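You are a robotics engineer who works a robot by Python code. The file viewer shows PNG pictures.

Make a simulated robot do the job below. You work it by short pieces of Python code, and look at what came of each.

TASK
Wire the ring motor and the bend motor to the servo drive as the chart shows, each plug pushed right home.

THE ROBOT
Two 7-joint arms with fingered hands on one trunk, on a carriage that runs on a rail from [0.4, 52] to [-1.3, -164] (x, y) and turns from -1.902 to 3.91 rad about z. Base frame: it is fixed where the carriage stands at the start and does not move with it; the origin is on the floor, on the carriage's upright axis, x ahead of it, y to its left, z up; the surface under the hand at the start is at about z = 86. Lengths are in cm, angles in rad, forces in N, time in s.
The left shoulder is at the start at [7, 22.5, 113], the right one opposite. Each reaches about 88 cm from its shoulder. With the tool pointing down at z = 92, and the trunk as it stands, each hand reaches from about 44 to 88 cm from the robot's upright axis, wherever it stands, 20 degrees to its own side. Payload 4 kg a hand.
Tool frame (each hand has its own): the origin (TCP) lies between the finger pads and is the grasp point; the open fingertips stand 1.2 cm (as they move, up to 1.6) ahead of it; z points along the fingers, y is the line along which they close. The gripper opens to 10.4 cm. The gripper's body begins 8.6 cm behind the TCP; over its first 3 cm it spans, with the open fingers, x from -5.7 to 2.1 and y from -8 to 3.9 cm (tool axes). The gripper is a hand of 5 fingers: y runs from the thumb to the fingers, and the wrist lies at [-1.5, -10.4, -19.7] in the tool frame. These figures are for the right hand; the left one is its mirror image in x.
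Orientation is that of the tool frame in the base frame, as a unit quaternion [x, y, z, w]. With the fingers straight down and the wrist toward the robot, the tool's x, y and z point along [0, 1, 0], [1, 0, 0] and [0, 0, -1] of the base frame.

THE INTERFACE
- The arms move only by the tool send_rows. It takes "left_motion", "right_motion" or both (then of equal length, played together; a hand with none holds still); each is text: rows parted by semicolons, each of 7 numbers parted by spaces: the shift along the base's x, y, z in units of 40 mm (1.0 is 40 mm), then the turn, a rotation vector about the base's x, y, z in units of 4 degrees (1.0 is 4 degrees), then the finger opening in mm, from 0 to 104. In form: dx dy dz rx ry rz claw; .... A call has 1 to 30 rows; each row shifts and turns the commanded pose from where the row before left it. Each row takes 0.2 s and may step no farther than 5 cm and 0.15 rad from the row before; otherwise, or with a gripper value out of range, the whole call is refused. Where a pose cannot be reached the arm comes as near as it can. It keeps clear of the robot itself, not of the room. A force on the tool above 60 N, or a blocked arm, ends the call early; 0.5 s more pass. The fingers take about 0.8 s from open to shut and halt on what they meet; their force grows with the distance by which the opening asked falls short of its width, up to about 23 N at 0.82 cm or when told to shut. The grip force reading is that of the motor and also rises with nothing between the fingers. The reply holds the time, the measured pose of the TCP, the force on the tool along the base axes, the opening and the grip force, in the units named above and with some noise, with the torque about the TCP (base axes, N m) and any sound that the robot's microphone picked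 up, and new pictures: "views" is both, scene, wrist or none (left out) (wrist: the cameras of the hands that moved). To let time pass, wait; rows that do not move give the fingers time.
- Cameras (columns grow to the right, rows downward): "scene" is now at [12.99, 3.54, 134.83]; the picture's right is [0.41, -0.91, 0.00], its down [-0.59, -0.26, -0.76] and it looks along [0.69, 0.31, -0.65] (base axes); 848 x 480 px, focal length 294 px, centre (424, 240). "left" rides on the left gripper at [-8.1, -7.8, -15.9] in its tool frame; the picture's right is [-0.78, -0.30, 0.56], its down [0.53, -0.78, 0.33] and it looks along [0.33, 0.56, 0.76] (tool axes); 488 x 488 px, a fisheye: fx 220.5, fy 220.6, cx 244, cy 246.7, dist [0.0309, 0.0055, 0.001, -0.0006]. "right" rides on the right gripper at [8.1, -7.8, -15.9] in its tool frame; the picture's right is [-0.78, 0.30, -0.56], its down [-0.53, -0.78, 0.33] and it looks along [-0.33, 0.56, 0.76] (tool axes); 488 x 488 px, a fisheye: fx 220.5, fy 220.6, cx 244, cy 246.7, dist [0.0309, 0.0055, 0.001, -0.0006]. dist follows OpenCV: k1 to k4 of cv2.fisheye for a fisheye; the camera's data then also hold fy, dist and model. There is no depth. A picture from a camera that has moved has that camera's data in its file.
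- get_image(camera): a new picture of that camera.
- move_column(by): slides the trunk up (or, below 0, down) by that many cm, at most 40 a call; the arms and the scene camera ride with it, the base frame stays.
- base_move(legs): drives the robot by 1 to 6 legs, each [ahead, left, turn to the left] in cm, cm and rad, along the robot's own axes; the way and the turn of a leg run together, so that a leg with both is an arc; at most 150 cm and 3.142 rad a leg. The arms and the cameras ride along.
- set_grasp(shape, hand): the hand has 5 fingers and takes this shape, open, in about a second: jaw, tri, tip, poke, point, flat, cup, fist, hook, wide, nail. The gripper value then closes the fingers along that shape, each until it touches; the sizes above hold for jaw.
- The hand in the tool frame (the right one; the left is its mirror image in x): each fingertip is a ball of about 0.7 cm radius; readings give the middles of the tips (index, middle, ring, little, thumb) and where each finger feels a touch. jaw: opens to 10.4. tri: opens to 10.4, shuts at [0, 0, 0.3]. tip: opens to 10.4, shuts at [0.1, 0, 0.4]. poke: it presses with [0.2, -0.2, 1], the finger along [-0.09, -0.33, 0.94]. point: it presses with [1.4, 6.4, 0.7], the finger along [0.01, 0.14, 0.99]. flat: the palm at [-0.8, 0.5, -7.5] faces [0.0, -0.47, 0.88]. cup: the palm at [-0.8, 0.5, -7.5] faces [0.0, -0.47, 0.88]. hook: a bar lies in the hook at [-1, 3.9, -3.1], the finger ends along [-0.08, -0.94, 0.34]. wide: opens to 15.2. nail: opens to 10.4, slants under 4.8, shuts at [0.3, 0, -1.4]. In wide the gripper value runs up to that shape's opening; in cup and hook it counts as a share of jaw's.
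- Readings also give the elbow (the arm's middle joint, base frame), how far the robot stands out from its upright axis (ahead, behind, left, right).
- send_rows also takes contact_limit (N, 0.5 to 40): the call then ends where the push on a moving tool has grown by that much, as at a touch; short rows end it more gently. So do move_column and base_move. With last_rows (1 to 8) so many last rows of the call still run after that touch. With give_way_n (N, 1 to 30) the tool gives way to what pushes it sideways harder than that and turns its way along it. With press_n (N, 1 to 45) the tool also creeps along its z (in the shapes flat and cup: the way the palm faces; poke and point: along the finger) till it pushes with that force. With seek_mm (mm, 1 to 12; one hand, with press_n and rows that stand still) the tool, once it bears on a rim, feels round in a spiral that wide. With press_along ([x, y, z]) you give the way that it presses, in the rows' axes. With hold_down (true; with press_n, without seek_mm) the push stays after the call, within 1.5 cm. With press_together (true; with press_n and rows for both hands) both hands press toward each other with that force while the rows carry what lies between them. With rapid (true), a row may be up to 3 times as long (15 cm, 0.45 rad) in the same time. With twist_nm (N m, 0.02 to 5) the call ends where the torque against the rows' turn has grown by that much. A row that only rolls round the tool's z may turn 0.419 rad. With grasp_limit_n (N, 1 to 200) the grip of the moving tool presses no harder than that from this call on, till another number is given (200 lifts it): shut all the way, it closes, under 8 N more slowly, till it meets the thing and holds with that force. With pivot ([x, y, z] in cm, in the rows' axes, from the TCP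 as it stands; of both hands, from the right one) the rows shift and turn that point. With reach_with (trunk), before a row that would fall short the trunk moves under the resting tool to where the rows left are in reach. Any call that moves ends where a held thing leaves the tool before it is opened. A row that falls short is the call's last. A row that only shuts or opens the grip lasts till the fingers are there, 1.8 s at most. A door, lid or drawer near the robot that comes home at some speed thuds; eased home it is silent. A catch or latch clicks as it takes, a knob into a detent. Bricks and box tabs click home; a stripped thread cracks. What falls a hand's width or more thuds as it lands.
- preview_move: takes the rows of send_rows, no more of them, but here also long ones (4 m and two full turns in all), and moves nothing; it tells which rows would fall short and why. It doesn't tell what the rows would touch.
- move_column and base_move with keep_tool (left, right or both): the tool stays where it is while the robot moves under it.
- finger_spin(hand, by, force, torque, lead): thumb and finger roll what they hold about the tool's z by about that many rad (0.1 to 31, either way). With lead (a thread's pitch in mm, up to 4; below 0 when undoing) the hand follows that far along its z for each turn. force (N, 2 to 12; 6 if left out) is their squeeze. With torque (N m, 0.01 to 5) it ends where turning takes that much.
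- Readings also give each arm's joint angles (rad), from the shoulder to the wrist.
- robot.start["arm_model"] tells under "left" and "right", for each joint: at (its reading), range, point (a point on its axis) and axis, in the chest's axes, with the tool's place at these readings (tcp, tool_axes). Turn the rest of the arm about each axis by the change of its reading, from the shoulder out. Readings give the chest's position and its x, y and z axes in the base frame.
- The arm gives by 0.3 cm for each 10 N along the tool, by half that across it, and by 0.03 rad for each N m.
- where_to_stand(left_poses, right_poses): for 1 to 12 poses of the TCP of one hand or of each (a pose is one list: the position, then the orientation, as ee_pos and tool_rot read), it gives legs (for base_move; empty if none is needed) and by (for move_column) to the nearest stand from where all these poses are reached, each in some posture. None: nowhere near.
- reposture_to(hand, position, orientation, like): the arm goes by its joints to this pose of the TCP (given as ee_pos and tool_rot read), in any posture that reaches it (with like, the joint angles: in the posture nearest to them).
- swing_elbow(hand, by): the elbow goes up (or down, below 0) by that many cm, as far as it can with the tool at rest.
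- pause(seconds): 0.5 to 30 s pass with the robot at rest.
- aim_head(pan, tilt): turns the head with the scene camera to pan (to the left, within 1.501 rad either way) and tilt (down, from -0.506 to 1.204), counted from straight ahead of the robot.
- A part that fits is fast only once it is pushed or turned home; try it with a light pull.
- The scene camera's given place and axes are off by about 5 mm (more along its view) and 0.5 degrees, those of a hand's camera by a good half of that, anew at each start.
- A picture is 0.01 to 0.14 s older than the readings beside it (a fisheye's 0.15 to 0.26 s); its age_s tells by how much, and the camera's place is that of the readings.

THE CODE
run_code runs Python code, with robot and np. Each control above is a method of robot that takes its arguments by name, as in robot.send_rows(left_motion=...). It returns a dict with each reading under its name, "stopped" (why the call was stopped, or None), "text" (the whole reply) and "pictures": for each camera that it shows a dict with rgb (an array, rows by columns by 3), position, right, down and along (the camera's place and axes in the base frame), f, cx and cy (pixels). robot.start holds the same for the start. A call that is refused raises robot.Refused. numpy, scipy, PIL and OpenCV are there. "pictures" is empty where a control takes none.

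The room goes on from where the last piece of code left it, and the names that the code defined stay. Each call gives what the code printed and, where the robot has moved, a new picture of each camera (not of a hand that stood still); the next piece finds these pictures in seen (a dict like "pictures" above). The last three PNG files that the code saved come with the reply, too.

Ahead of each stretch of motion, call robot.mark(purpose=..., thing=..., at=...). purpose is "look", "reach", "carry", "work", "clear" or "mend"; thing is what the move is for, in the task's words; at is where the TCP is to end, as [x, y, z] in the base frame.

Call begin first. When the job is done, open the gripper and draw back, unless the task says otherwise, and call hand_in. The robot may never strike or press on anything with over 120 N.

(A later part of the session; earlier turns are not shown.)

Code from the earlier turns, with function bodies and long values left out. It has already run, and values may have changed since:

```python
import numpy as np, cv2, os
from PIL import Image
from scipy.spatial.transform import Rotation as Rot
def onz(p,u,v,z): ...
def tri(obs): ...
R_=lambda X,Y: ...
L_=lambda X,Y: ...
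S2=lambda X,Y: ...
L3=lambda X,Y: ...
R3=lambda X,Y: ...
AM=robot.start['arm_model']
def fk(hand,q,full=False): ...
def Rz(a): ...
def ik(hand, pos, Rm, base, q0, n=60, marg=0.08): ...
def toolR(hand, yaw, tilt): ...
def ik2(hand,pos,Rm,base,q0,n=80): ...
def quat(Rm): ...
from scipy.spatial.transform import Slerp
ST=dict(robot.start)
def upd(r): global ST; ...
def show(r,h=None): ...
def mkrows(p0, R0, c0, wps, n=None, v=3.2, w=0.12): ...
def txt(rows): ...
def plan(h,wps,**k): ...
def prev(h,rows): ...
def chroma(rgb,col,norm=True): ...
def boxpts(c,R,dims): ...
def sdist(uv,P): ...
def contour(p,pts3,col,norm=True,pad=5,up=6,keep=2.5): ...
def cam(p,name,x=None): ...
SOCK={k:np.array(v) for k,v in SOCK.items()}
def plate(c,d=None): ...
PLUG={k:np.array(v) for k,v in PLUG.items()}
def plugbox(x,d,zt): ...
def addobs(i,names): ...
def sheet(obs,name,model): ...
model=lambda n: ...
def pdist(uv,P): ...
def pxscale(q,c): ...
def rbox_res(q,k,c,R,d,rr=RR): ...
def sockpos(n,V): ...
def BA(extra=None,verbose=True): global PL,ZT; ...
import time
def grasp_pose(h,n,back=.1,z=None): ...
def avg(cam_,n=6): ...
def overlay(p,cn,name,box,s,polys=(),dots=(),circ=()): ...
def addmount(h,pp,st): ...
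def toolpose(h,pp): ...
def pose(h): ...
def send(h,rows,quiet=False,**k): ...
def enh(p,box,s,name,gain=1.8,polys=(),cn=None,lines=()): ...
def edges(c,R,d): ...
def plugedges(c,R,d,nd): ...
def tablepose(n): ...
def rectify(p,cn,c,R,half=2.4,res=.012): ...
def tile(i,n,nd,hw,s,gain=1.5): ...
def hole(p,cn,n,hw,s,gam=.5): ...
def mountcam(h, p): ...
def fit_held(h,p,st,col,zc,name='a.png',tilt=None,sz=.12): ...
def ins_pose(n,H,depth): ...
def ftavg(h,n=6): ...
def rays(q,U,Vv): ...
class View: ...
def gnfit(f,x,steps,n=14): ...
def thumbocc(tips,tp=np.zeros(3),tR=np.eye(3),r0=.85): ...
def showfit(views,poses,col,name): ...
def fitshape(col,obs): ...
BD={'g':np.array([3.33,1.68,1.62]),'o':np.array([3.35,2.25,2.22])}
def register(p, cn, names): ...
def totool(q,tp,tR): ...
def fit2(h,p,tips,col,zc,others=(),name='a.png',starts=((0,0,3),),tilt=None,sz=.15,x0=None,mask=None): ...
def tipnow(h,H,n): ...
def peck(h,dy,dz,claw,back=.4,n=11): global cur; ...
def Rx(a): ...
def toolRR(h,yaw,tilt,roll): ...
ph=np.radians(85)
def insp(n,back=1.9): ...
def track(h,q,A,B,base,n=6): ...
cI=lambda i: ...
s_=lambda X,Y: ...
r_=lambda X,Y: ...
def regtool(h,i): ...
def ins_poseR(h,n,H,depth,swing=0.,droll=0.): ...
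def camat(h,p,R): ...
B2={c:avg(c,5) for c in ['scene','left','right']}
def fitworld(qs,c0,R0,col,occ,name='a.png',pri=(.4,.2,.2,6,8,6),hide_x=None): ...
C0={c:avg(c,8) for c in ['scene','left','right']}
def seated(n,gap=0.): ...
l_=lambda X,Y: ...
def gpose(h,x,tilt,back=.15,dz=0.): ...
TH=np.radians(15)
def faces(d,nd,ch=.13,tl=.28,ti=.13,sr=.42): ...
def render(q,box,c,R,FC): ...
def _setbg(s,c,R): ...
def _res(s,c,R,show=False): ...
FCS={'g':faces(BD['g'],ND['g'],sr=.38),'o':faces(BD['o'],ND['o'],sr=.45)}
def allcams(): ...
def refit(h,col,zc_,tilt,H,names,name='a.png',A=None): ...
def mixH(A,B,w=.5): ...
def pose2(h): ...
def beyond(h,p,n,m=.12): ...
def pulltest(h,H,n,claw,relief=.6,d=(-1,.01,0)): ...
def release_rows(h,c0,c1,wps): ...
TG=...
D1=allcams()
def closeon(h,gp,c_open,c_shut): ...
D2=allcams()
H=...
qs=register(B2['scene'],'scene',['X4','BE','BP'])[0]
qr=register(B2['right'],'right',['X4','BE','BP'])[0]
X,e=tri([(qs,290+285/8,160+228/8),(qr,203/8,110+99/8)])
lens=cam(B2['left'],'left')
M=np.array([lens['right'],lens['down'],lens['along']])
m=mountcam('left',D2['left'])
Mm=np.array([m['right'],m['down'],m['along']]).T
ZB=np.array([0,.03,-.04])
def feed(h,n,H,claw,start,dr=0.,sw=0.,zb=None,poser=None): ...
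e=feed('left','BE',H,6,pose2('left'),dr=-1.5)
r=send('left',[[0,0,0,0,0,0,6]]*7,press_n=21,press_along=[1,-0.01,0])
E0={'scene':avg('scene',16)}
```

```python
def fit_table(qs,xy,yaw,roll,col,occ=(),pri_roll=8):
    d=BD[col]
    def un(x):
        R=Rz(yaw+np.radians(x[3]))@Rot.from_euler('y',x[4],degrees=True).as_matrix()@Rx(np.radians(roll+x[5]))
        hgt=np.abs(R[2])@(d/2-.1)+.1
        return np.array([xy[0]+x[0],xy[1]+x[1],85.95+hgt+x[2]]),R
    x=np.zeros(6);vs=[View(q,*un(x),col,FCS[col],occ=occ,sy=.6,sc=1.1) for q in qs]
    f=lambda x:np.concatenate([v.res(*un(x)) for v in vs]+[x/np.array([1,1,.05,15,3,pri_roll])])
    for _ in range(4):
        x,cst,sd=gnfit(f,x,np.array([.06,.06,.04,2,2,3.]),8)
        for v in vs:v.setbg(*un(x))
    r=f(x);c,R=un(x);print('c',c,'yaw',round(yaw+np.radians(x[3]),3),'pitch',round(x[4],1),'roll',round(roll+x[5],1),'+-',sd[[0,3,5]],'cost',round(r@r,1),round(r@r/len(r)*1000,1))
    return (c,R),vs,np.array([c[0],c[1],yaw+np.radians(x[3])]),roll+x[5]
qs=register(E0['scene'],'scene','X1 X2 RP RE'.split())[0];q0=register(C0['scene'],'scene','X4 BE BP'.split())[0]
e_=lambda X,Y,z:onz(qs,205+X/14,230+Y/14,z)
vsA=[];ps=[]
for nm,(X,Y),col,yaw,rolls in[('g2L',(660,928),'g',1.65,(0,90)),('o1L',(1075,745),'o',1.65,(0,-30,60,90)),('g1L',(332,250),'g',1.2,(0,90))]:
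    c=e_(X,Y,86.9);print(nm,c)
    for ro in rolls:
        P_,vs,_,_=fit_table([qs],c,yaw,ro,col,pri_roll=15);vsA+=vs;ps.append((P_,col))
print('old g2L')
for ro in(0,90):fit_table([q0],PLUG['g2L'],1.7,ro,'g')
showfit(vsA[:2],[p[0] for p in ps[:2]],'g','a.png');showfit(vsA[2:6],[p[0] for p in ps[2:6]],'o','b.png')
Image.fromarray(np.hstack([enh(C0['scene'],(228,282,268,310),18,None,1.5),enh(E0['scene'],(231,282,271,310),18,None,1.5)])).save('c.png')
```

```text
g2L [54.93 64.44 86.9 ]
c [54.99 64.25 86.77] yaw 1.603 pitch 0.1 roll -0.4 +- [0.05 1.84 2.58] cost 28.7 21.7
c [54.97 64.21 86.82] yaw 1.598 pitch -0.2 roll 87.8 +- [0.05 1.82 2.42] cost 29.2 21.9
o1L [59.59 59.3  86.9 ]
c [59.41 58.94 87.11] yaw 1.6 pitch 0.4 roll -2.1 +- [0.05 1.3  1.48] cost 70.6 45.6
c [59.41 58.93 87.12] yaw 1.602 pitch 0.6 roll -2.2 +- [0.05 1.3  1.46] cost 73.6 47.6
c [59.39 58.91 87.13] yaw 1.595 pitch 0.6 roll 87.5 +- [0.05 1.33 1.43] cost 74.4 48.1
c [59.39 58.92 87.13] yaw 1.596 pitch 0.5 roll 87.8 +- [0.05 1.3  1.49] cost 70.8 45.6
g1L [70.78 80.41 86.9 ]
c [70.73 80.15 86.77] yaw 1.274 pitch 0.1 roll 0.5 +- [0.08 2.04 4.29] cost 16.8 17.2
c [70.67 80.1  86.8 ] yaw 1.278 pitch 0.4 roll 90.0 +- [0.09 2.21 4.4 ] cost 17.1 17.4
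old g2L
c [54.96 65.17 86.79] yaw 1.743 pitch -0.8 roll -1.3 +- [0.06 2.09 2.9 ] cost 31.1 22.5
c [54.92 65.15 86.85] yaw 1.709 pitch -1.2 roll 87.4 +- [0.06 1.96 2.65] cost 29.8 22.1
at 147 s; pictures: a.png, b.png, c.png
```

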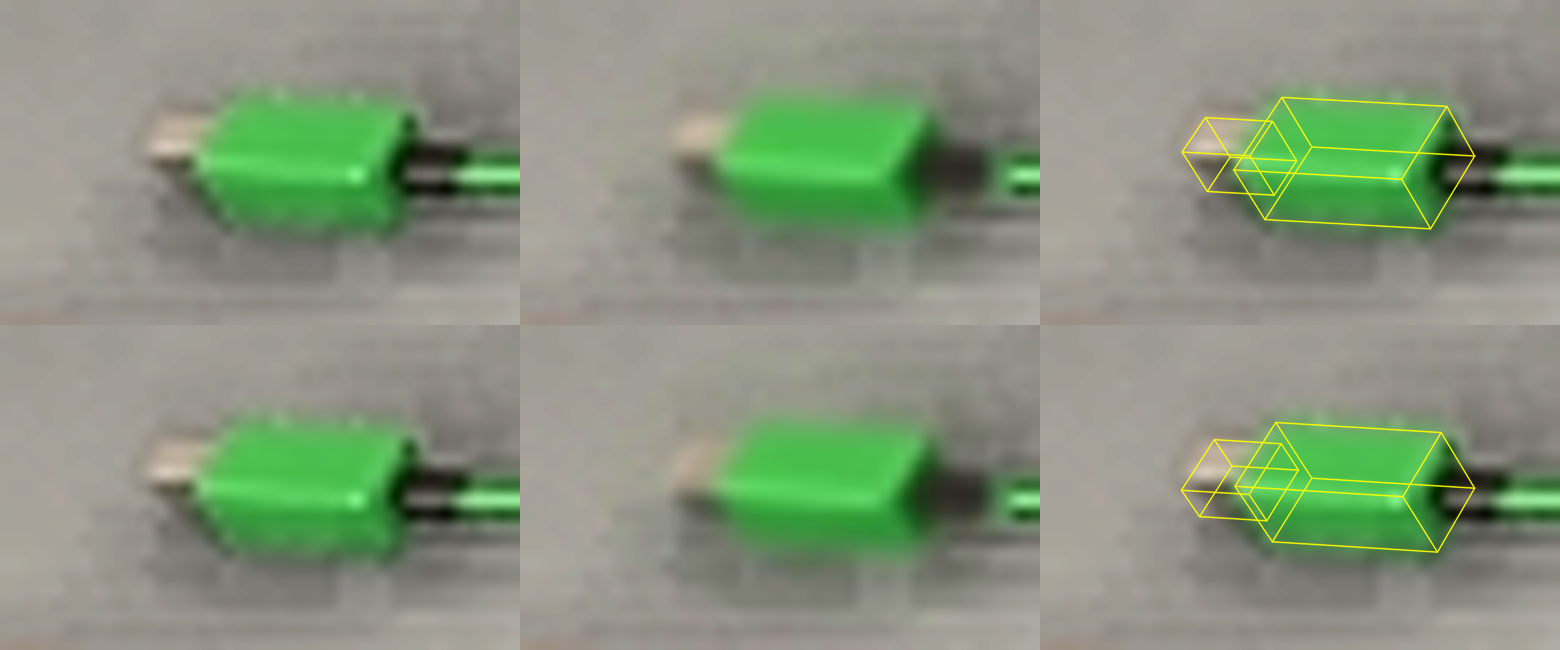

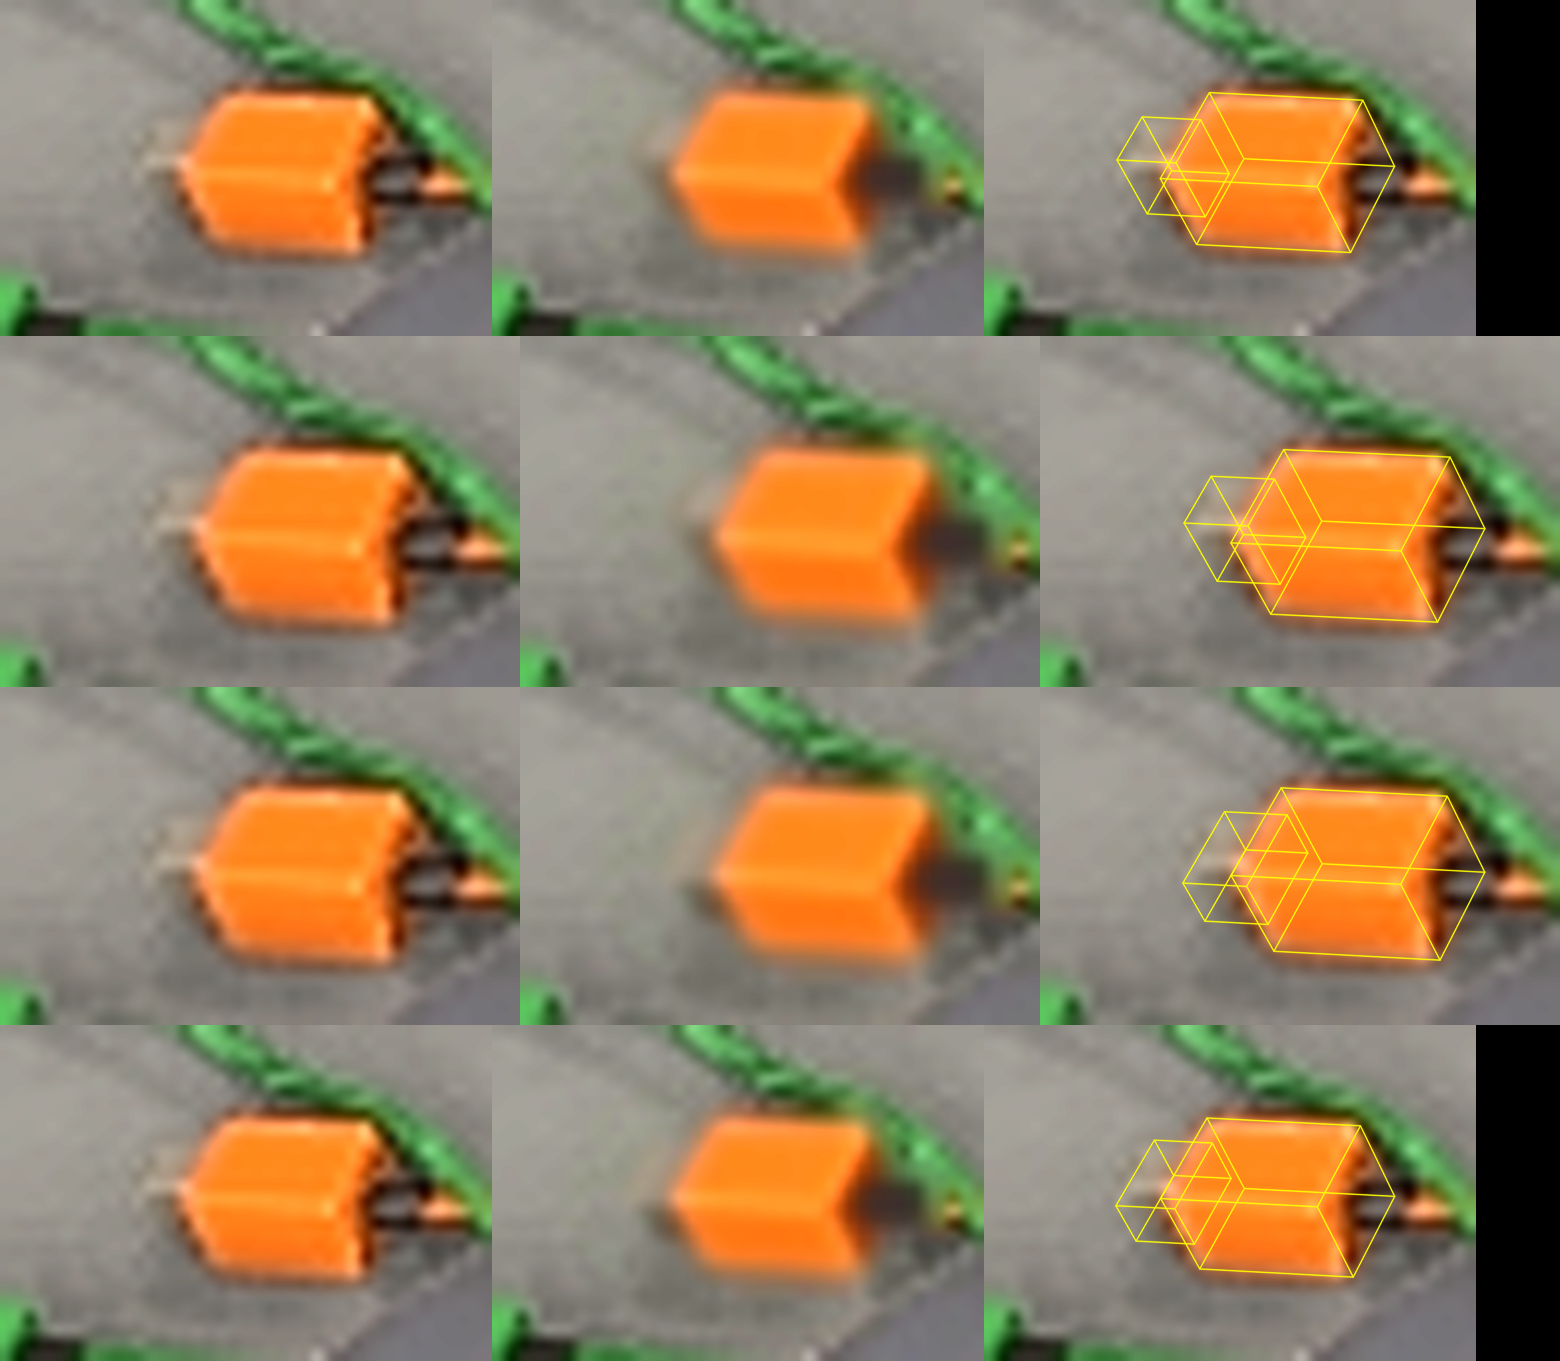

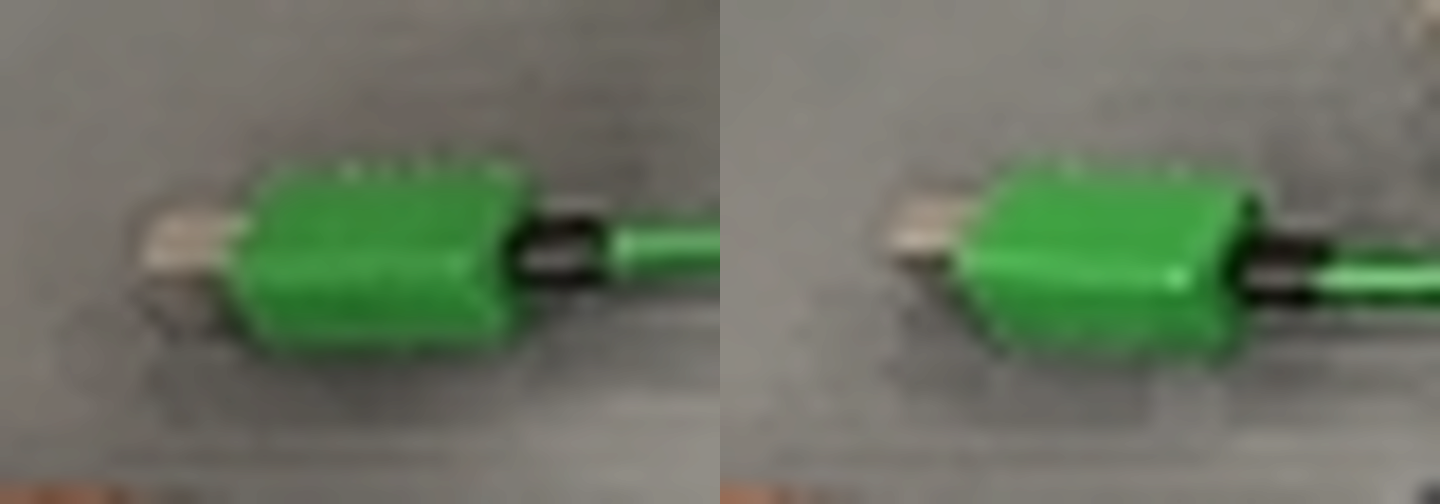

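```python
gp,gR=gpose('left',PLUG['o2R'],TH,dz=.0);print(gp,PLUG['o2R'])
rows=release_rows('left',17,25,[([70,13,95],toolRR('left',-.1,TH,np.radians(55)),30),([57,16,97],toolRR('left',-.8,TH,np.radians(18)),38),(gp+[.8,.3,5],gR,42),(gp+[0,0,1.1],gR,42)])
prev('left',rows)
q=ST['left_joint angles'];base=(19.85,-.331,121.8);A=pose('left')
for B in[([70,13,95],toolRR('left',-.1,TH,np.radians(55))),([57,16,97],toolRR('left',-.8,TH,np.radians(18))),(gp,gR)]:
    q,e,P,m=track('left',q,A,B,base,4);A=B;print(q,e,P[3],m)
```

```text
[40.19 19.14 87.57] [40.16 18.99 -1.78]
26 rows: left hand would fall short: row 23 (row 23: joint 4 at its end (1 is at the shoulder); short by 0.8 cm and 0.052 rad; another posture of the arm reaches the last pose; with reach_with the robot looks for a place from which the rows are in reach)
left fingertips at the last pose, as now bent (base frame): [[41.2, 18.1, 88.5], [41.5, 19.8, 88.1], [41.4, 21.5, 88.1], [42.0, 23.1, 88.8], [38.6, 19.1, 88.6]]
[ 0.91  0.48 -0.65  1.39  0.93 -1.58  2.51] 1.4173798968388267e-15 [ 42.76  44.35 104.26] 0.4312765123382625
[ 1.47  0.71 -1.57  1.91  1.08 -1.61  2.43] 1.8279125224335658e-15 [ 46.27  49.69 119.16] 0.3951673716049078
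[ 0.7   0.95 -1.35  2.46  0.22 -1.4   1.69] 1.213482738407331e-15 [ 36.04  59.41 105.82] 0.04908481768367734
at 147 s; pictures: scene
```

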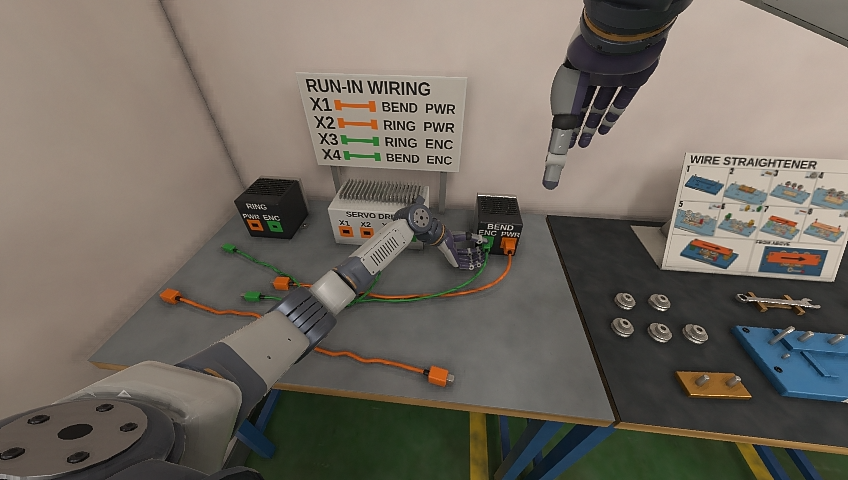

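```python
def track2(h,q,A,B,base,n=6):
    sl=Slerp([0,1],Rot.from_matrix([A[1],B[1]]));mm=9;em=0;ey=-99;ez=999
    for u in np.linspace(0,1,n+1)[1:]:
        q2,e,P,m=ik2(h,np.array(A[0])*(1-u)+np.array(B[0])*u,sl(u).as_matrix(),base,q,n=30);mm=min(mm,m);em=max(em,e);ey=max(ey,P[3][1]);ez=min(ez,P[3][2])
        if e<.05:q=q2
    return q,em,P,mm,ey,ez
seq=[('up',[62,15,97],toolRR('left',-.6,TH,.4)),('o2R',gp,gR),('mid',[55,22,98],toolRR('left',-.4,TH,.5)),('X2',insp('X2'),toolRR('left',0,TH,ph)),('up',[66,50,98],toolRR('left',.3,TH,.3)),('o1Lup',[59.4,58.8,95],toolR('left',1.6,TH)),('o1L',[59.4,58.8,87.6],toolR('left',1.6,TH)),('mid',[63,52,96],toolRR('left',.7,TH,.5)),('X1',insp('X1'),toolRR('left',0,TH,ph))]
for base in [(32,-.331,121.8),(32,-.5,130),(38,-.6,130),(45,-.75,134)]:
    print(base);q=ik2('left',seq[0][1],seq[0][2],base,[1.1,.5,-1.1,1.6,1.,-1.6,2.4])[0];A=seq[0][1:]
    for nm,p,R in seq[1:]:
        q,e,P,m,ey,ez=track2('left',q,A,(p,R),base);A=(p,R)
        print('  ',nm,q,round(e,3),'elb',P[3].round(0),'m',round(m,2),'ey',round(ey),'ez',round(ez))
```

```text
(32, -0.331, 121.8)
   o2R [ 0.87  0.53 -1.45  2.22  0.26 -1.59  1.76] 0.0 elb [ 41.  58. 102.] m 0.29 ey 58 ez 102
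   mid [ 1.41  0.54 -1.45  1.81  1.19 -1.71  2.88] 0.0 elb [ 48.  56. 117.] m 0.13 ey 57 ez 103
   X2 [ 0.67  0.8  -0.51  1.14  1.66 -1.13  2.  ] 0.0 elb [ 37.  68. 104.] m 0.22 ey 70 ez 104
   up [ 1.43  0.97 -1.46  1.66  1.18 -1.86  2.96] 0.0 elb [ 42.  70. 119.] m 0.04 ey 72 ez 106
   o1Lup [ 1.43  0.97 -1.46  1.66  1.18 -1.86  2.96] 0.884 elb [ 43.  68. 127.] m 0.03 ey 69 ez 119
   o1L [ 1.43  0.97 -1.46  1.66  1.18 -1.86  2.96] 0.891 elb [ 44.  68. 120.] m 0.03 ey 68 ez 120
   mid [ 1.43  0.97 -1.46  1.66  1.18 -1.86  2.96] 0.856 elb [ 38.  72. 110.] m 0.03 ey 72 ez 110
   X1 [ 0.7   0.93 -0.63  1.07  1.86 -1.12  1.85] 0.194 elb [ 37.  71. 107.] m 0.03 ey 77 ez 107
(32, -0.5, 130)
   o2R [ 0.32  0.61 -1.09  2.16 -0.07 -1.45  1.57] 0.0 elb [ 34.  59. 103.] m 0.33 ey 59 ez 103
   mid [ 0.38 -0.35  0.09  1.92 -0.6  -1.98  1.49] 0.031 elb [ 24.  32. 101.] m 0.03 ey 58 ez 97
   X2 [ 0.32  0.67  0.09  1.08  1.4  -1.25  1.81] 0.041 elb [ 36.  62. 105.] m 0.03 ey 62 ez 99
   up [ 0.54  1.02 -0.53  1.75  0.78 -1.97  2.82] 0.0 elb [ 41.  68. 115.] m 0.04 ey 68 ez 107
   o1Lup [ 0.54  1.02 -0.53  1.75  0.78 -1.97  2.82] 1.06 elb [ 41.  57. 107.] m 0.03 ey 68 ez 107
   o1L [ 0.54  1.02 -0.53  1.75  0.78 -1.97  2.82] 0.967 elb [ 39.  48. 104.] m 0.03 ey 55 ez 104
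   mid [ 0.54  1.02 -0.53  1.75  0.78 -1.97  2.82] 0.562 elb [ 34.  66. 107.] m 0.03 ey 66 ez 102
   X1 [ 0.3   0.74  0.15  0.99  1.47 -1.3   1.69] 0.0 elb [ 36.  64. 107.] m 0.06 ey 66 ez 102
(38, -0.6, 130)
   o2R [ 0.34  0.52 -1.06  2.09 -0.09 -1.51  1.6 ] 0.0 elb [ 36.  59. 102.] m 0.3 ey 59 ez 102
   mid [ 0.41 -0.35  0.09  1.86 -0.63 -1.98  1.59] 0.025 elb [ 24.  35. 102.] m 0.03 ey 58 ez 97
   X2 [ 0.22  0.6   0.25  1.21  1.27 -1.25  1.9 ] 0.022 elb [ 36.  64. 103.] m 0.03 ey 64 ez 99
   up [ 0.53  1.05 -0.54  1.78  0.83 -1.98  2.96] 0.032 elb [ 44.  71. 115.] m 0.03 ey 71 ez 105
   o1Lup [ 0.53  1.05 -0.54  1.78  0.83 -1.98  2.96] 1.277 elb [ 42.  66. 109.] m 0.03 ey 70 ez 109
   o1L [ 0.53  1.05 -0.54  1.78  0.83 -1.98  2.96] 1.225 elb [ 39.  52. 103.] m 0.03 ey 63 ez 103
   mid [ 0.53  1.05 -0.54  1.78  0.83 -1.98  2.96] 0.664 elb [ 36.  67. 104.] m 0.03 ey 67 ez 101
   X1 [ 0.17  0.68  0.32  1.15  1.37 -1.29  1.8 ] 0.039 elb [ 36.  67. 105.] m 0.03 ey 67 ez 100
(45, -0.75, 134)
   o2R [ 0.11  0.29 -0.74  1.91 -0.29 -1.4   1.42] 0.0 elb [ 30.  59. 101.] m 0.25 ey 59 ez 101
   mid [ 0.39 -0.22  0.06  1.76 -0.48 -1.95  1.85] 0.0 elb [ 27.  42. 104.] m 0.05 ey 57 ez 100
   X2 [ 0.16  0.46  0.48  1.21  1.1  -1.24  1.86] 0.0 elb [ 36.  64. 105.] m 0.12 ey 64 ez 102
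   up [ 0.67 -0.27  0.91  1.77 -1.09 -1.71  1.61] 0.0 elb [ 32.  37. 109.] m 0.07 ey 66 ez 103
   o1Lup [ 1.25 -0.04  1.79  1.38 -1.85 -1.71  2.63] 0.0 elb [ 45.  35. 123.] m 0.07 ey 35 ez 112
   o1L [ 1.1   0.    1.81  1.21 -1.71 -1.67  2.74] 0.0 elb [ 44.  38. 118.] m 0.26 ey 38 ez 118
   mid [ 1.47 -0.37  1.99  1.89 -1.48 -0.95  1.65] 0.001 elb [ 37.  27. 130.] m 0.03 ey 35 ez 119
   X1 [ 0.95  0.19  1.85  1.17 -0.32 -1.7   0.95] 0.0 elb [ 46.  45. 114.] m 0.12 ey 45 ez 114
at 147 s; pictures: none, as the robot has not moved
```

```python
rng=np.random.default_rng(0)
pick=([59.4,58.8,87.6],toolR('left',1.6,TH))
way=[('o1Lup',[59.6,58,93],toolRR('left',1.5,TH,.1)),('mid',[63,52,95],toolRR('left',.75,TH,.8)),('view',[68,48,92],toolRR('left',0,TH,ph)),('X1',insp('X1'),toolRR('left',0,TH,ph))]
t=time.time()
for base in [(32,-.331,130),(32,-.331,138),(32,-.5,134),(40,-.331,134),(40,-.6,138),(32,-.1,134)]:
    print(base);lo,hi=np.array(AM['left']['range']).T;sols=[]
    for s in [[1.2,1.2,-1.6,1.2,-1.5,1.8,.3],[1,.5,-.5,1.2,-2.2,1.8,.3],[1.1,0,1.8,1.2,-1.7,-1.7,2.7],[1.6,1.0,-2,1.2,-1.,1.8,.5]]:
        q,e,P,m=ik2('left',*pick,base,s,n=120)
        if e<.01 and not any(np.abs(q-z).max()<.15 for z in sols):
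            sols.append(q);txt_='  pick %s elb %s m %.2f'%(q,P[3].round(0),m);A=pick;mm=9;ee=0;eyy=0
            for nm,p,R in way:
                q,e,P,m,ey,ez=track2('left',q,A,(p,R),base,4);A=(p,R);mm=min(mm,m);ee=max(ee,e);eyy=max(ey,eyy)
            print(txt_,'| X1',q,P[3].round(0),'err',round(ee,3),'m',round(mm,2),'ey',round(eyy))
print(time.time()-t)
```

```text
(32, -0.331, 130)
  pick [ 1.26  0.77 -1.83  0.94 -1.34  1.74  0.59] elb [ 44.  64. 122.] m 0.27 | X1 [ 0.77  0.87 -0.94  0.83 -1.01  0.99 -1.55] [ 38.  69. 114.] err 0.0 m 0.27 ey 79
  pick [ 1.16 -0.12  1.6   0.94 -1.78 -1.75  2.76] elb [ 43.  39. 116.] m 0.24 | X1 [ 1.09  0.12  1.68  0.83 -0.49 -1.63  1.  ] [ 44.  47. 114.] err 0.27 m 0.03 ey 47
(32, -0.331, 138)
  pick [ 1.07  0.6  -1.71  0.6  -1.44  1.68  0.44] elb [ 44.  59. 124.] m 0.33 | X1 [ 0.82  0.6  -0.85  0.3  -1.02  1.1  -1.88] [ 41.  61. 119.] err 0.0 m 0.27 ey 77
  pick [ 1.01  0.02  1.53  0.6  -1.6  -1.71  2.96] elb [ 42.  44. 120.] m 0.04 | X1 [ 0.87  0.35  1.25  0.3   0.04 -1.34  1.12] [ 42.  56. 118.] err 0.386 m 0.03 ey 56
(32, -0.5, 134)
  pick [ 1.08  0.99 -1.7   1.   -1.37  1.65  0.59] elb [ 46.  64. 124.] m 0.36 | X1 [ 0.48  1.   -0.73  0.84 -0.89  0.95 -1.68] [ 40.  68. 117.] err 0.0 m 0.35 ey 76
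  pick [ 1.07  0.02  1.68  1.   -1.71 -1.68  2.7 ] elb [ 45.  37. 117.] m 0.30 | X1 [ 0.9   0.28  1.64  0.84 -0.25 -1.67  1.  ] [ 45.  46. 114.] err 0.0 m 0.07 ey 46
(40, -0.331, 134)
  pick [ 1.18  0.56 -1.79  0.77 -1.34  1.71  0.65] elb [ 46.  66. 122.] m 0.30 | X1 [ 0.78  0.71 -0.97  0.79 -1.09  0.88 -1.51] [ 40.  72. 116.] err 0.0 m 0.31 ey 82
(40, -0.6, 138)
  pick [ 0.98  0.94 -1.64  0.97 -1.34  1.58  0.68] elb [ 48.  66. 126.] m 0.43 | X1 [ 0.35  0.94 -0.62  0.88 -0.94  0.82 -1.64] [ 41.  72. 119.] err 0.0 m 0.43 ey 80
  pick [ 1.02  0.01  1.72  0.97 -1.64 -1.67  2.84] elb [ 44.  40. 120.] m 0.17 | X1 [ 0.65  0.22  1.32  0.88  0.21 -1.57  1.2 ] [ 41.  51. 112.] err 0.0 m 0.04 ey 51
(32, -0.1, 134)
5.622717618942261
at 147 s; pictures: none, as the robot has not moved
```

```python
import inspect, time
A=allcams()
enh(A['scene'],(0,0,848,480),2,'a.png',gain=1.4)
enh(A['left'],(0,0,488,488),2,'b.png',gain=1.5)
enh(A['right'],(0,0,488,488),2,'c.png',gain=1.5)
print(gp,gR, PLUG)
```

```text
[40.19 19.14 87.57] [[ 0.2   0.98 -0.05]
 [ 0.95 -0.21 -0.25]
 [-0.26  0.   -0.97]] {'g1R': array([68.79, 10.19, -1.53]), 'o1R': array([55.74,  8.15, -1.67]), 'g2R': array([48.18,  0.55, -1.74]), 'o2R': array([40.16, 18.99, -1.78]), 'g2L': array([54.96, 65.29,  1.73]), 'o2L': array([52.89, 83.32,  1.35]), 'o1L': array([64.97, 73.19,  1.61])}
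at 147 s; pictures: a.png, b.png, c.png
```

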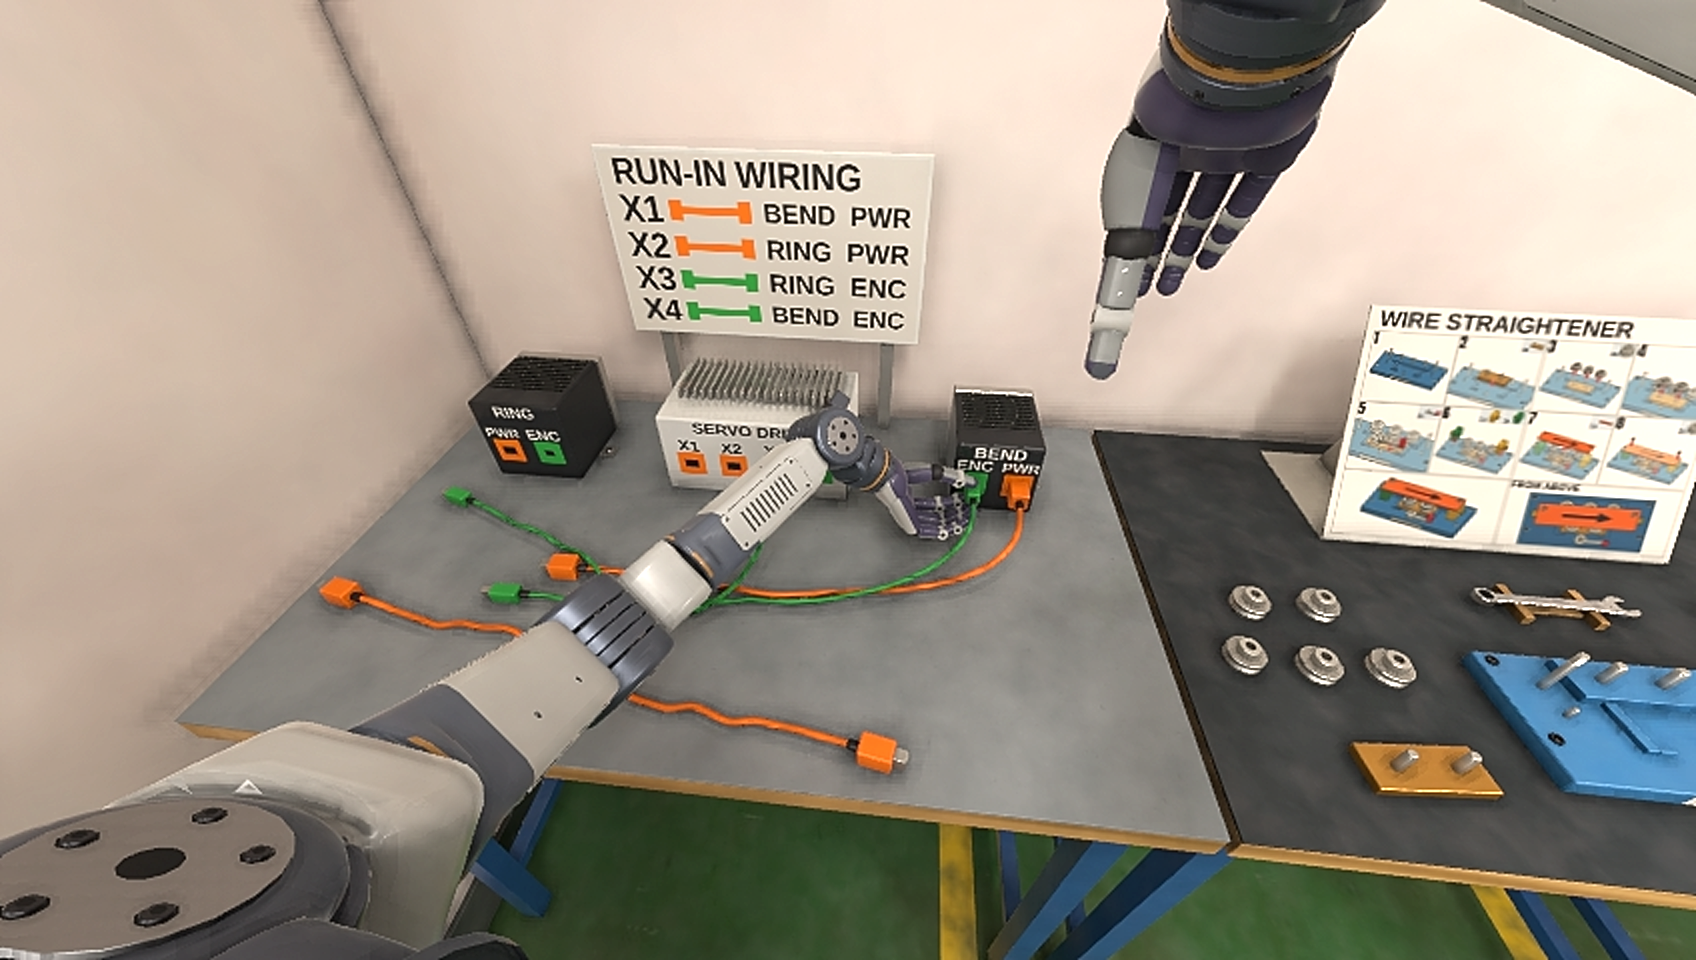

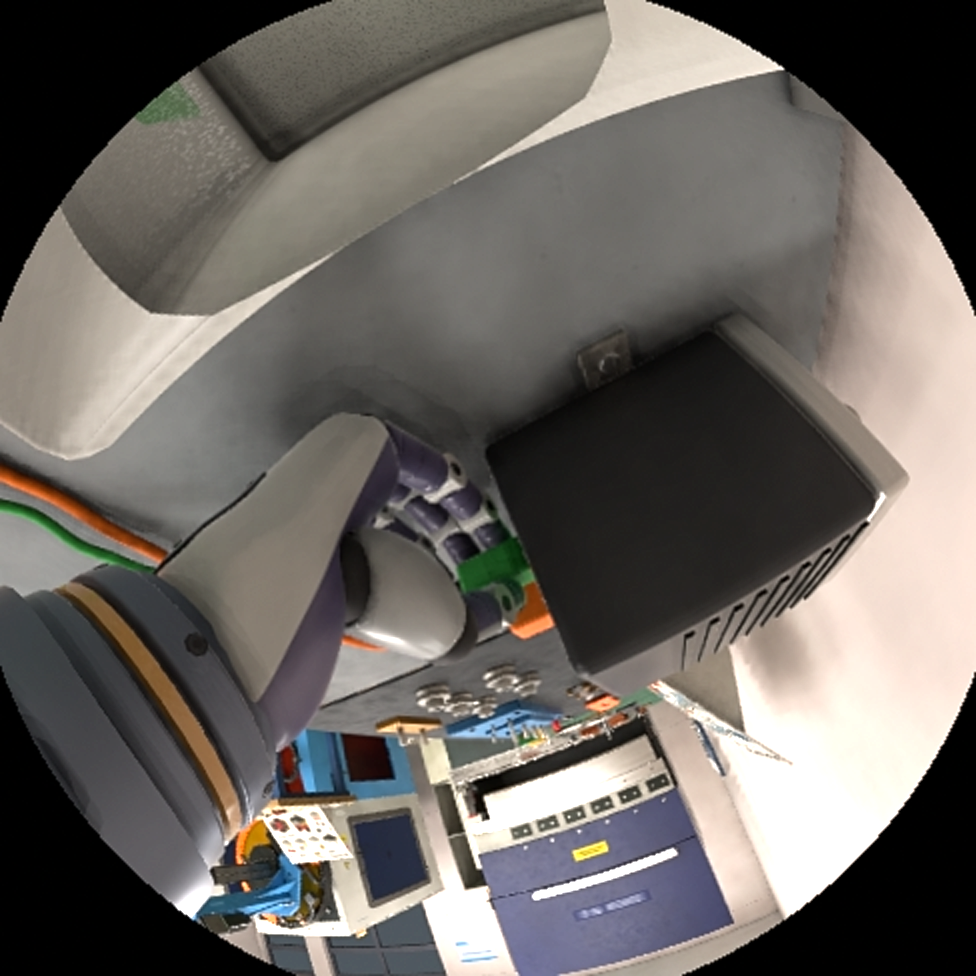

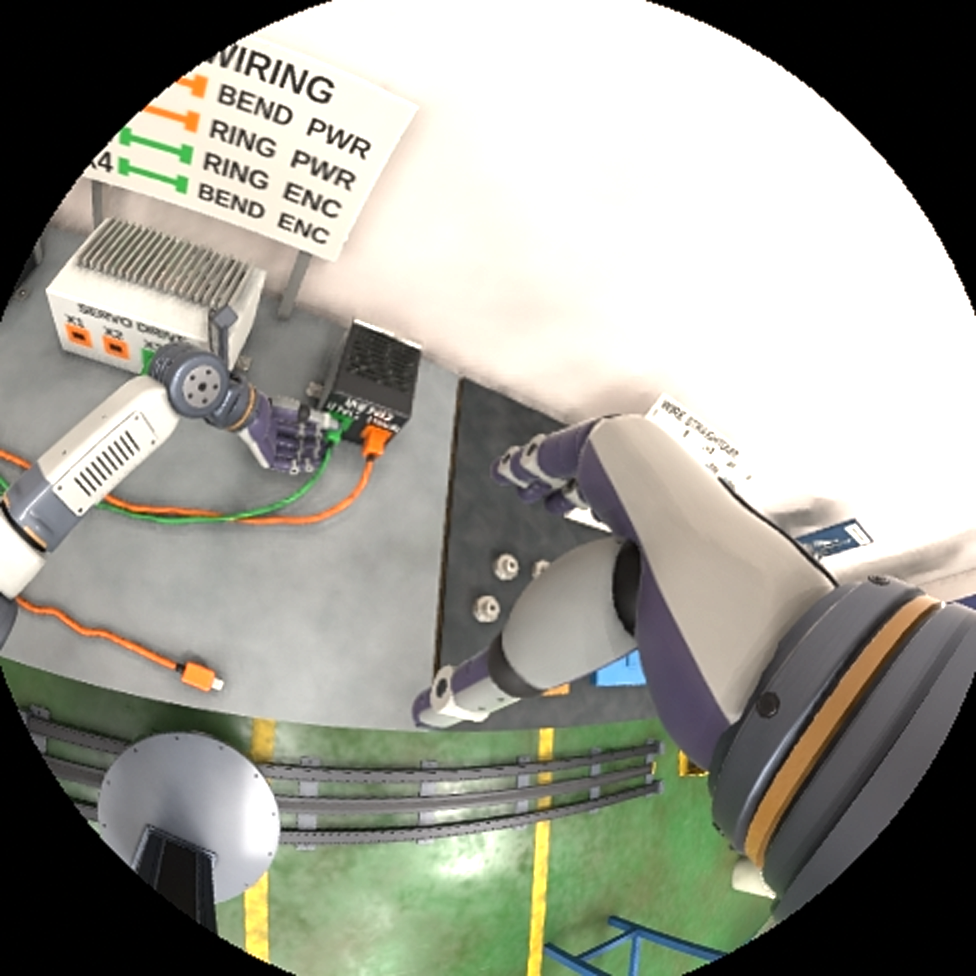

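```python
h='left'
wps=[(np.array([69,13.5,96.]),toolRR(h,-.15,TG,np.radians(50)),36),(np.array([58,9,99.]),toolRR(h,-.8,TH,np.radians(10)),42)]
rows=release_rows(h,17,25,wps)
prev(h,rows)
p,R=pose(h)
for r_ in rows:
    p=p+r_[:3]*4;R=Rot.from_rotvec(np.radians(r_[3:6]*4)).as_matrix()@R
    print(p,camat(h,p,R))
q=np.array(ST['left_joint angles']);b0=(19.85,-.331,121.8)
p0,R0=pose(h)
q1,em,P,mm,ey,ez=track2(h,q,(p0,R0),wps[0][:2],b0);print(q1,em,mm,ey,ez)
q1,em,P,mm,ey,ez=track2(h,q1,wps[0][:2],wps[1][:2],b0);print(q1,em,mm,ey,ez)
b1=(32,-.331,121.8)
q2,em,P,mm,ey,ez=track2(h,q1,(wps[1][0]+[.1,12.15,0],wps[1][1]),(gp,gR),b1);print(q2,em,mm,ey,ez,P[3])
```

```text
17 rows: every row is in reach
left fingertips at the last pose, as now bent (base frame): [[59.2, 9.5, 98.5], [58.0, 10.7, 98.2], [56.5, 11.5, 98.3], [55.6, 13.0, 98.9], [57.0, 8.0, 99.1]]
[74.39  8.95 91.08] [78.66 25.74 99.97]
[74.39  8.95 91.14] [ 78.66  25.34 100.75]
[74.39  8.95 91.2 ] [ 78.66  24.9  101.52]
[74.27 10.1  91.33] [ 78.54  25.75 102.11]
[73.88 11.76 91.71] [ 78.16  26.74 103.4 ]
[73.01 12.52 92.62] [ 77.78  25.81 106.03]
[71.71 13.08 93.93] [ 76.92  24.47 108.84]
[70.24 13.41 95.22] [ 75.79  22.72 111.39]
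[68.81 13.5  96.09] [ 74.56  20.64 113.27]
[67.43 13.4  96.71] [ 72.8   18.63 114.68]
[66.01 13.15 97.29] [ 70.82  16.45 115.87]
[64.55 12.74 97.82] [ 68.62  14.12 116.82]
[63.06 12.15 98.28] [ 66.21  11.65 117.49]
[61.53 11.38 98.64] [ 63.6    9.07 117.87]
[59.95 10.42 98.89] [ 60.81   6.4  117.92]
[58.66  9.51 98.99] [ 58.46   4.21 117.73]
[58.  9. 99.] [ 57.25   3.1  117.54]
[ 1.07  0.56 -0.89  1.37  1.1  -1.57  2.5 ] 1.5130927431505178e-15 0.43797082062689396 45.98447331903586 100.77331752711233
[ 1.6   0.44 -1.68  1.74  1.09 -1.68  2.5 ] 1.2546775529889641e-15 0.3264327661280566 46.34291224501706 111.17416121891492
[ 0.88  0.53 -1.46  2.22  0.26 -1.59  1.76] 1.6418001044695358e-15 0.28901146211130513 57.91399940796206 102.50228450810208 [ 41.38  57.91 102.5 ]
at 147 s; pictures: scene
```

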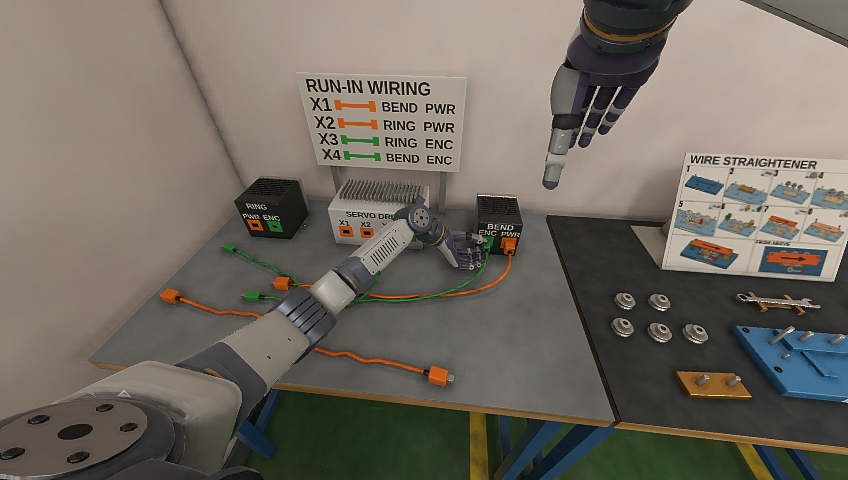

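```python
h='left'
wps=[(np.array([69,13.3,96.]),toolRR(h,-.15,TG,np.radians(50)),36),(np.array([59,10.5,99.]),toolRR(h,-.8,TH,np.radians(10)),42)]
rows=release_rows(h,17,25,wps)
robot.mark(purpose='clear',thing='green plug in BEND ENC',at=[73.9,11.8,91.7])
r=send(h,rows[:5],quiet=True);print(r['stopped'],r['left_ft_force'],r.get('heard'))
assert not r['stopped']
robot.mark(purpose='reach',thing='orange plug for X2',at=gp.tolist())
r=send(h,rows[5:])
assert not r['stopped']
D=12.15;a=.331
r=upd(robot.base_move(legs=[[-D*np.sin(a),D*np.cos(a),0]]));show(r)
A=allcams()
enh(A['scene'],(0,0,848,480),2,'a.png',gain=1.4)
```

```text
None [0.6, 0.2, 0.0] None
t 151.9 stopped: None | base [0.11, 19.85, -0.331] chest [0.03, 20.22, 122.13]
left pos [58.64, 10.54, 99.02] rot [0.374, 0.914, -0.129, 0.084] F [0.3, 0.2, -0.2] T [-0.01, -0.02, 0.0] w 4.13 g 0.1
   q [1.339, 0.454, -1.363, 1.738, 0.866, -1.868, 2.339] elb [46.96, 41.79, 115.56] tips [[-0.61, 2.75, 0.45], [1.06, 2.78, 0.38], [2.76, 2.83, 0.0], [4.33, 2.99, -1.23], [-0.05, -2.89, 0.31]]
   extra {"left joints allow a turn about the tool's z of": [1.92, -0.873]}
   fine [58.62 10.51 99.02]
t 153.8 stopped: None | base [0.39, 32.05, -0.321] chest [0.3, 32.31, 122.12]
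left pos [58.78, 22.67, 98.99] rot [0.374, 0.914, -0.129, 0.084] F [0.4, -0.3, -0.3] T [0.02, 0.03, -0.01] w 4.13 g 0.1
   q [1.339, 0.454, -1.361, 1.738, 0.867, -1.868, 2.339] elb [47.14, 54.14, 115.24] tips [[-0.61, 2.75, 0.45], [1.06, 2.78, 0.38], [2.76, 2.83, 0.0], [4.33, 2.99, -1.23], [-0.05, -2.89, 0.31]]
right pos [47.61, 19.4, 128.59] rot [0.812, 0.584, 0.0, 0.0] F [0.2, 0.1, 0.2] T [0.05, 0.01, -0.01] w 10.36 g 0.0
   q [2.025, 0.239, -1.279, 1.662, -1.74, 1.827, -1.768] elb [26.09, -6.3, 137.37] tips [[0.6, 5.84, 0.37], [-1.08, 5.88, 0.4], [-2.85, 5.86, 0.01], [-4.32, 5.78, -1.87], [0.01, -5.95, 0.19]]
at 154 s; pictures: scene, right, left, a.png
```

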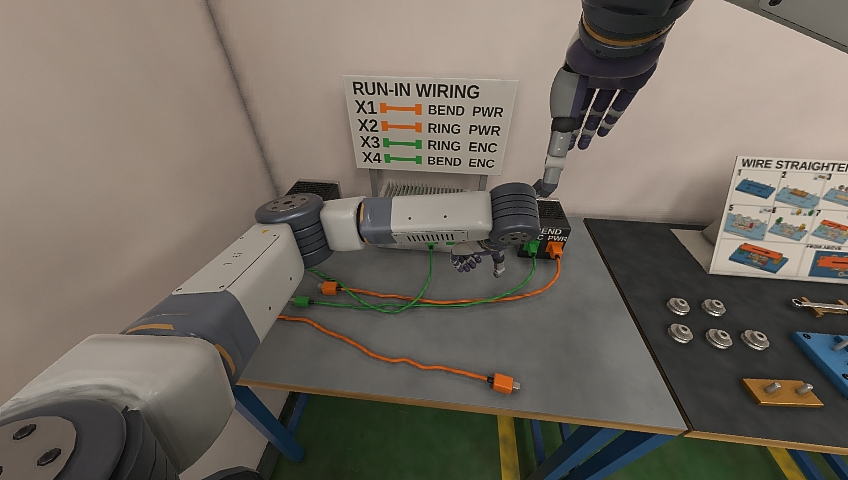

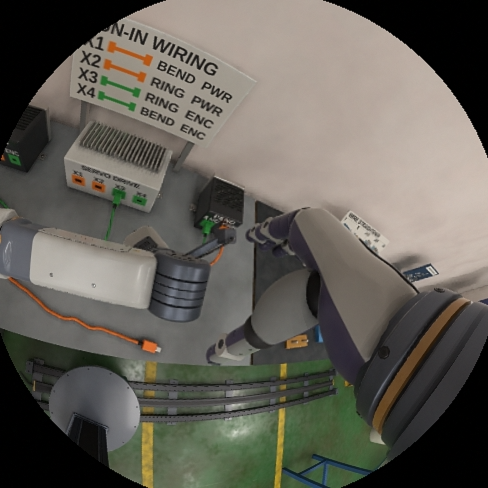

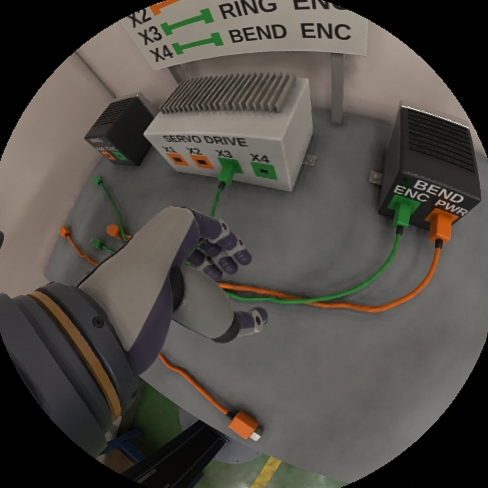

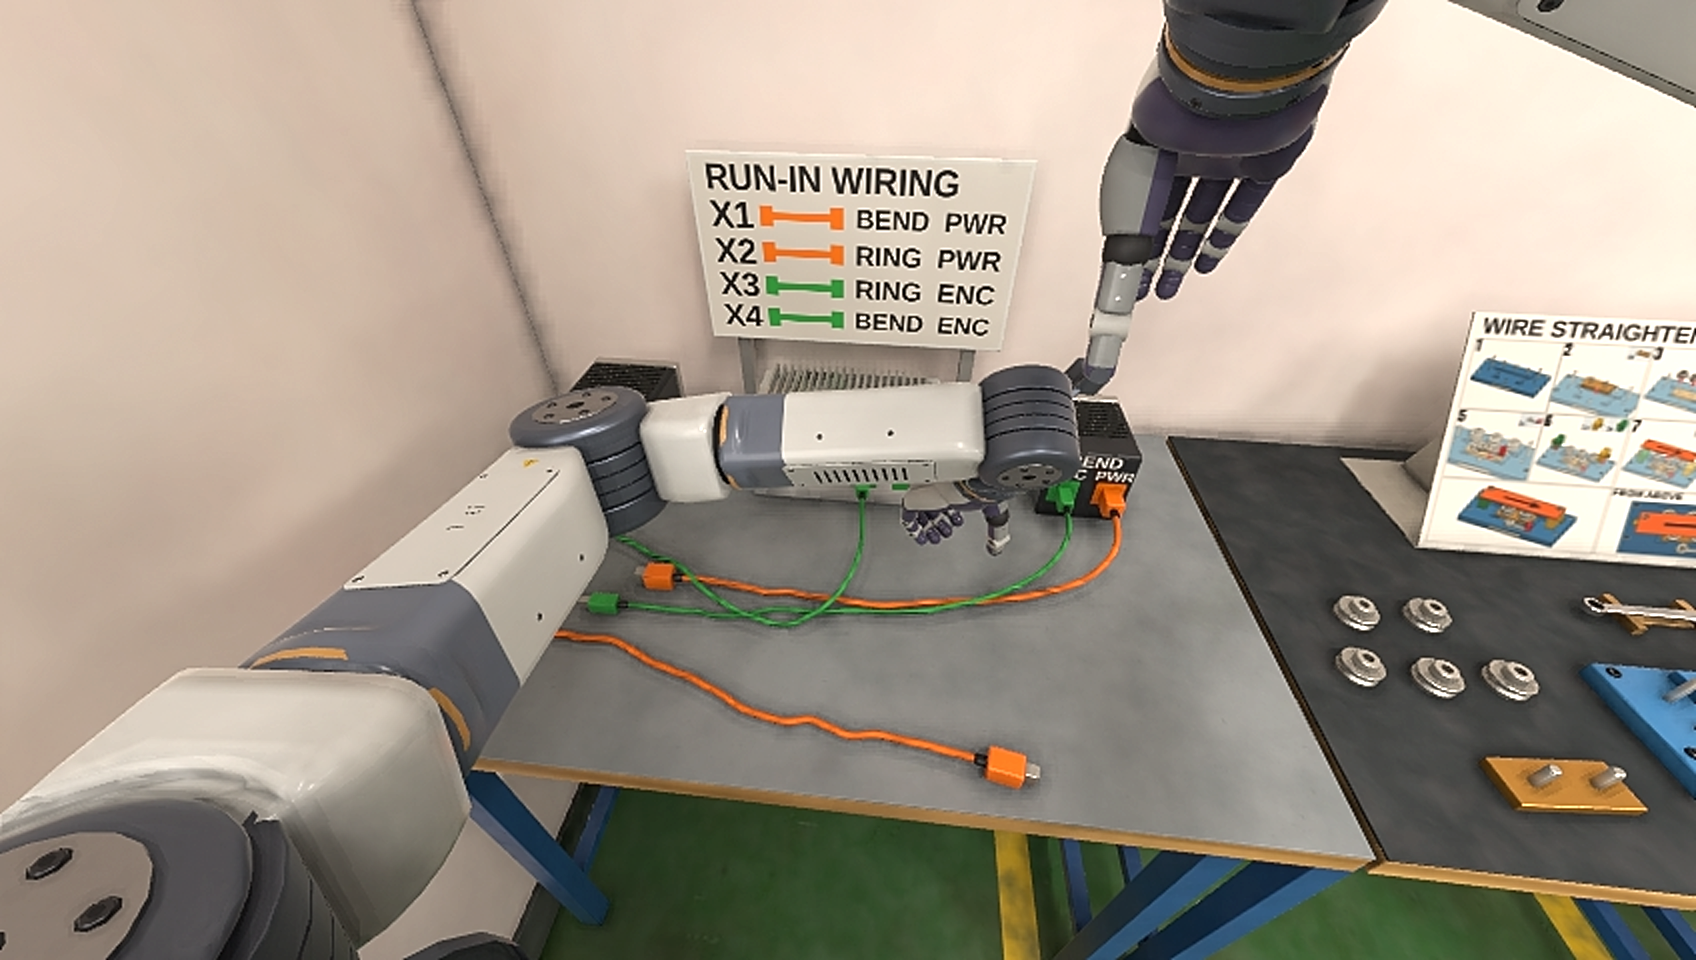

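```python
qs=[cam(A[c],c) for c in ['scene','left','right']]
for roll in (0,90):
    F_,vs,xy,rl=fit_table(qs,[40.16,18.99],-1.78,roll,'o')
    showfit(vs,[F_]*3,'o','a.png' if roll==0 else 'b.png')
    if roll==0: xy0=xy
gp,gR=gpose(h,xy0,TH)
rows=plan(h,[(np.array([45,20.3,94.]),toolR(h,-1.55,TH),42),(gp+[0,0,3.2],gR,42),(gp+[0,0,1.1],gR,42)],v=2.8,w=.13)
prev(h,rows)
```

```text
c [40.16 18.75 86.96] yaw -1.763 pitch 0.5 roll -0.7 +- [0.01 0.28 0.69] cost 280.2 39.4
c [40.15 18.76 86.98] yaw -1.765 pitch -0.4 roll 90.8 +- [0.01 0.29 0.67] cost 331.0 45.9
11 rows: every row is in reach
left fingertips at the last pose, as now bent (base frame): [[42.8, 17.7, 88.5], [43.1, 19.4, 88.1], [43.4, 21.1, 88.0], [44.0, 22.8, 88.8], [37.3, 19.5, 88.5]]
at 154 s; pictures: scene, a.png, b.png
```

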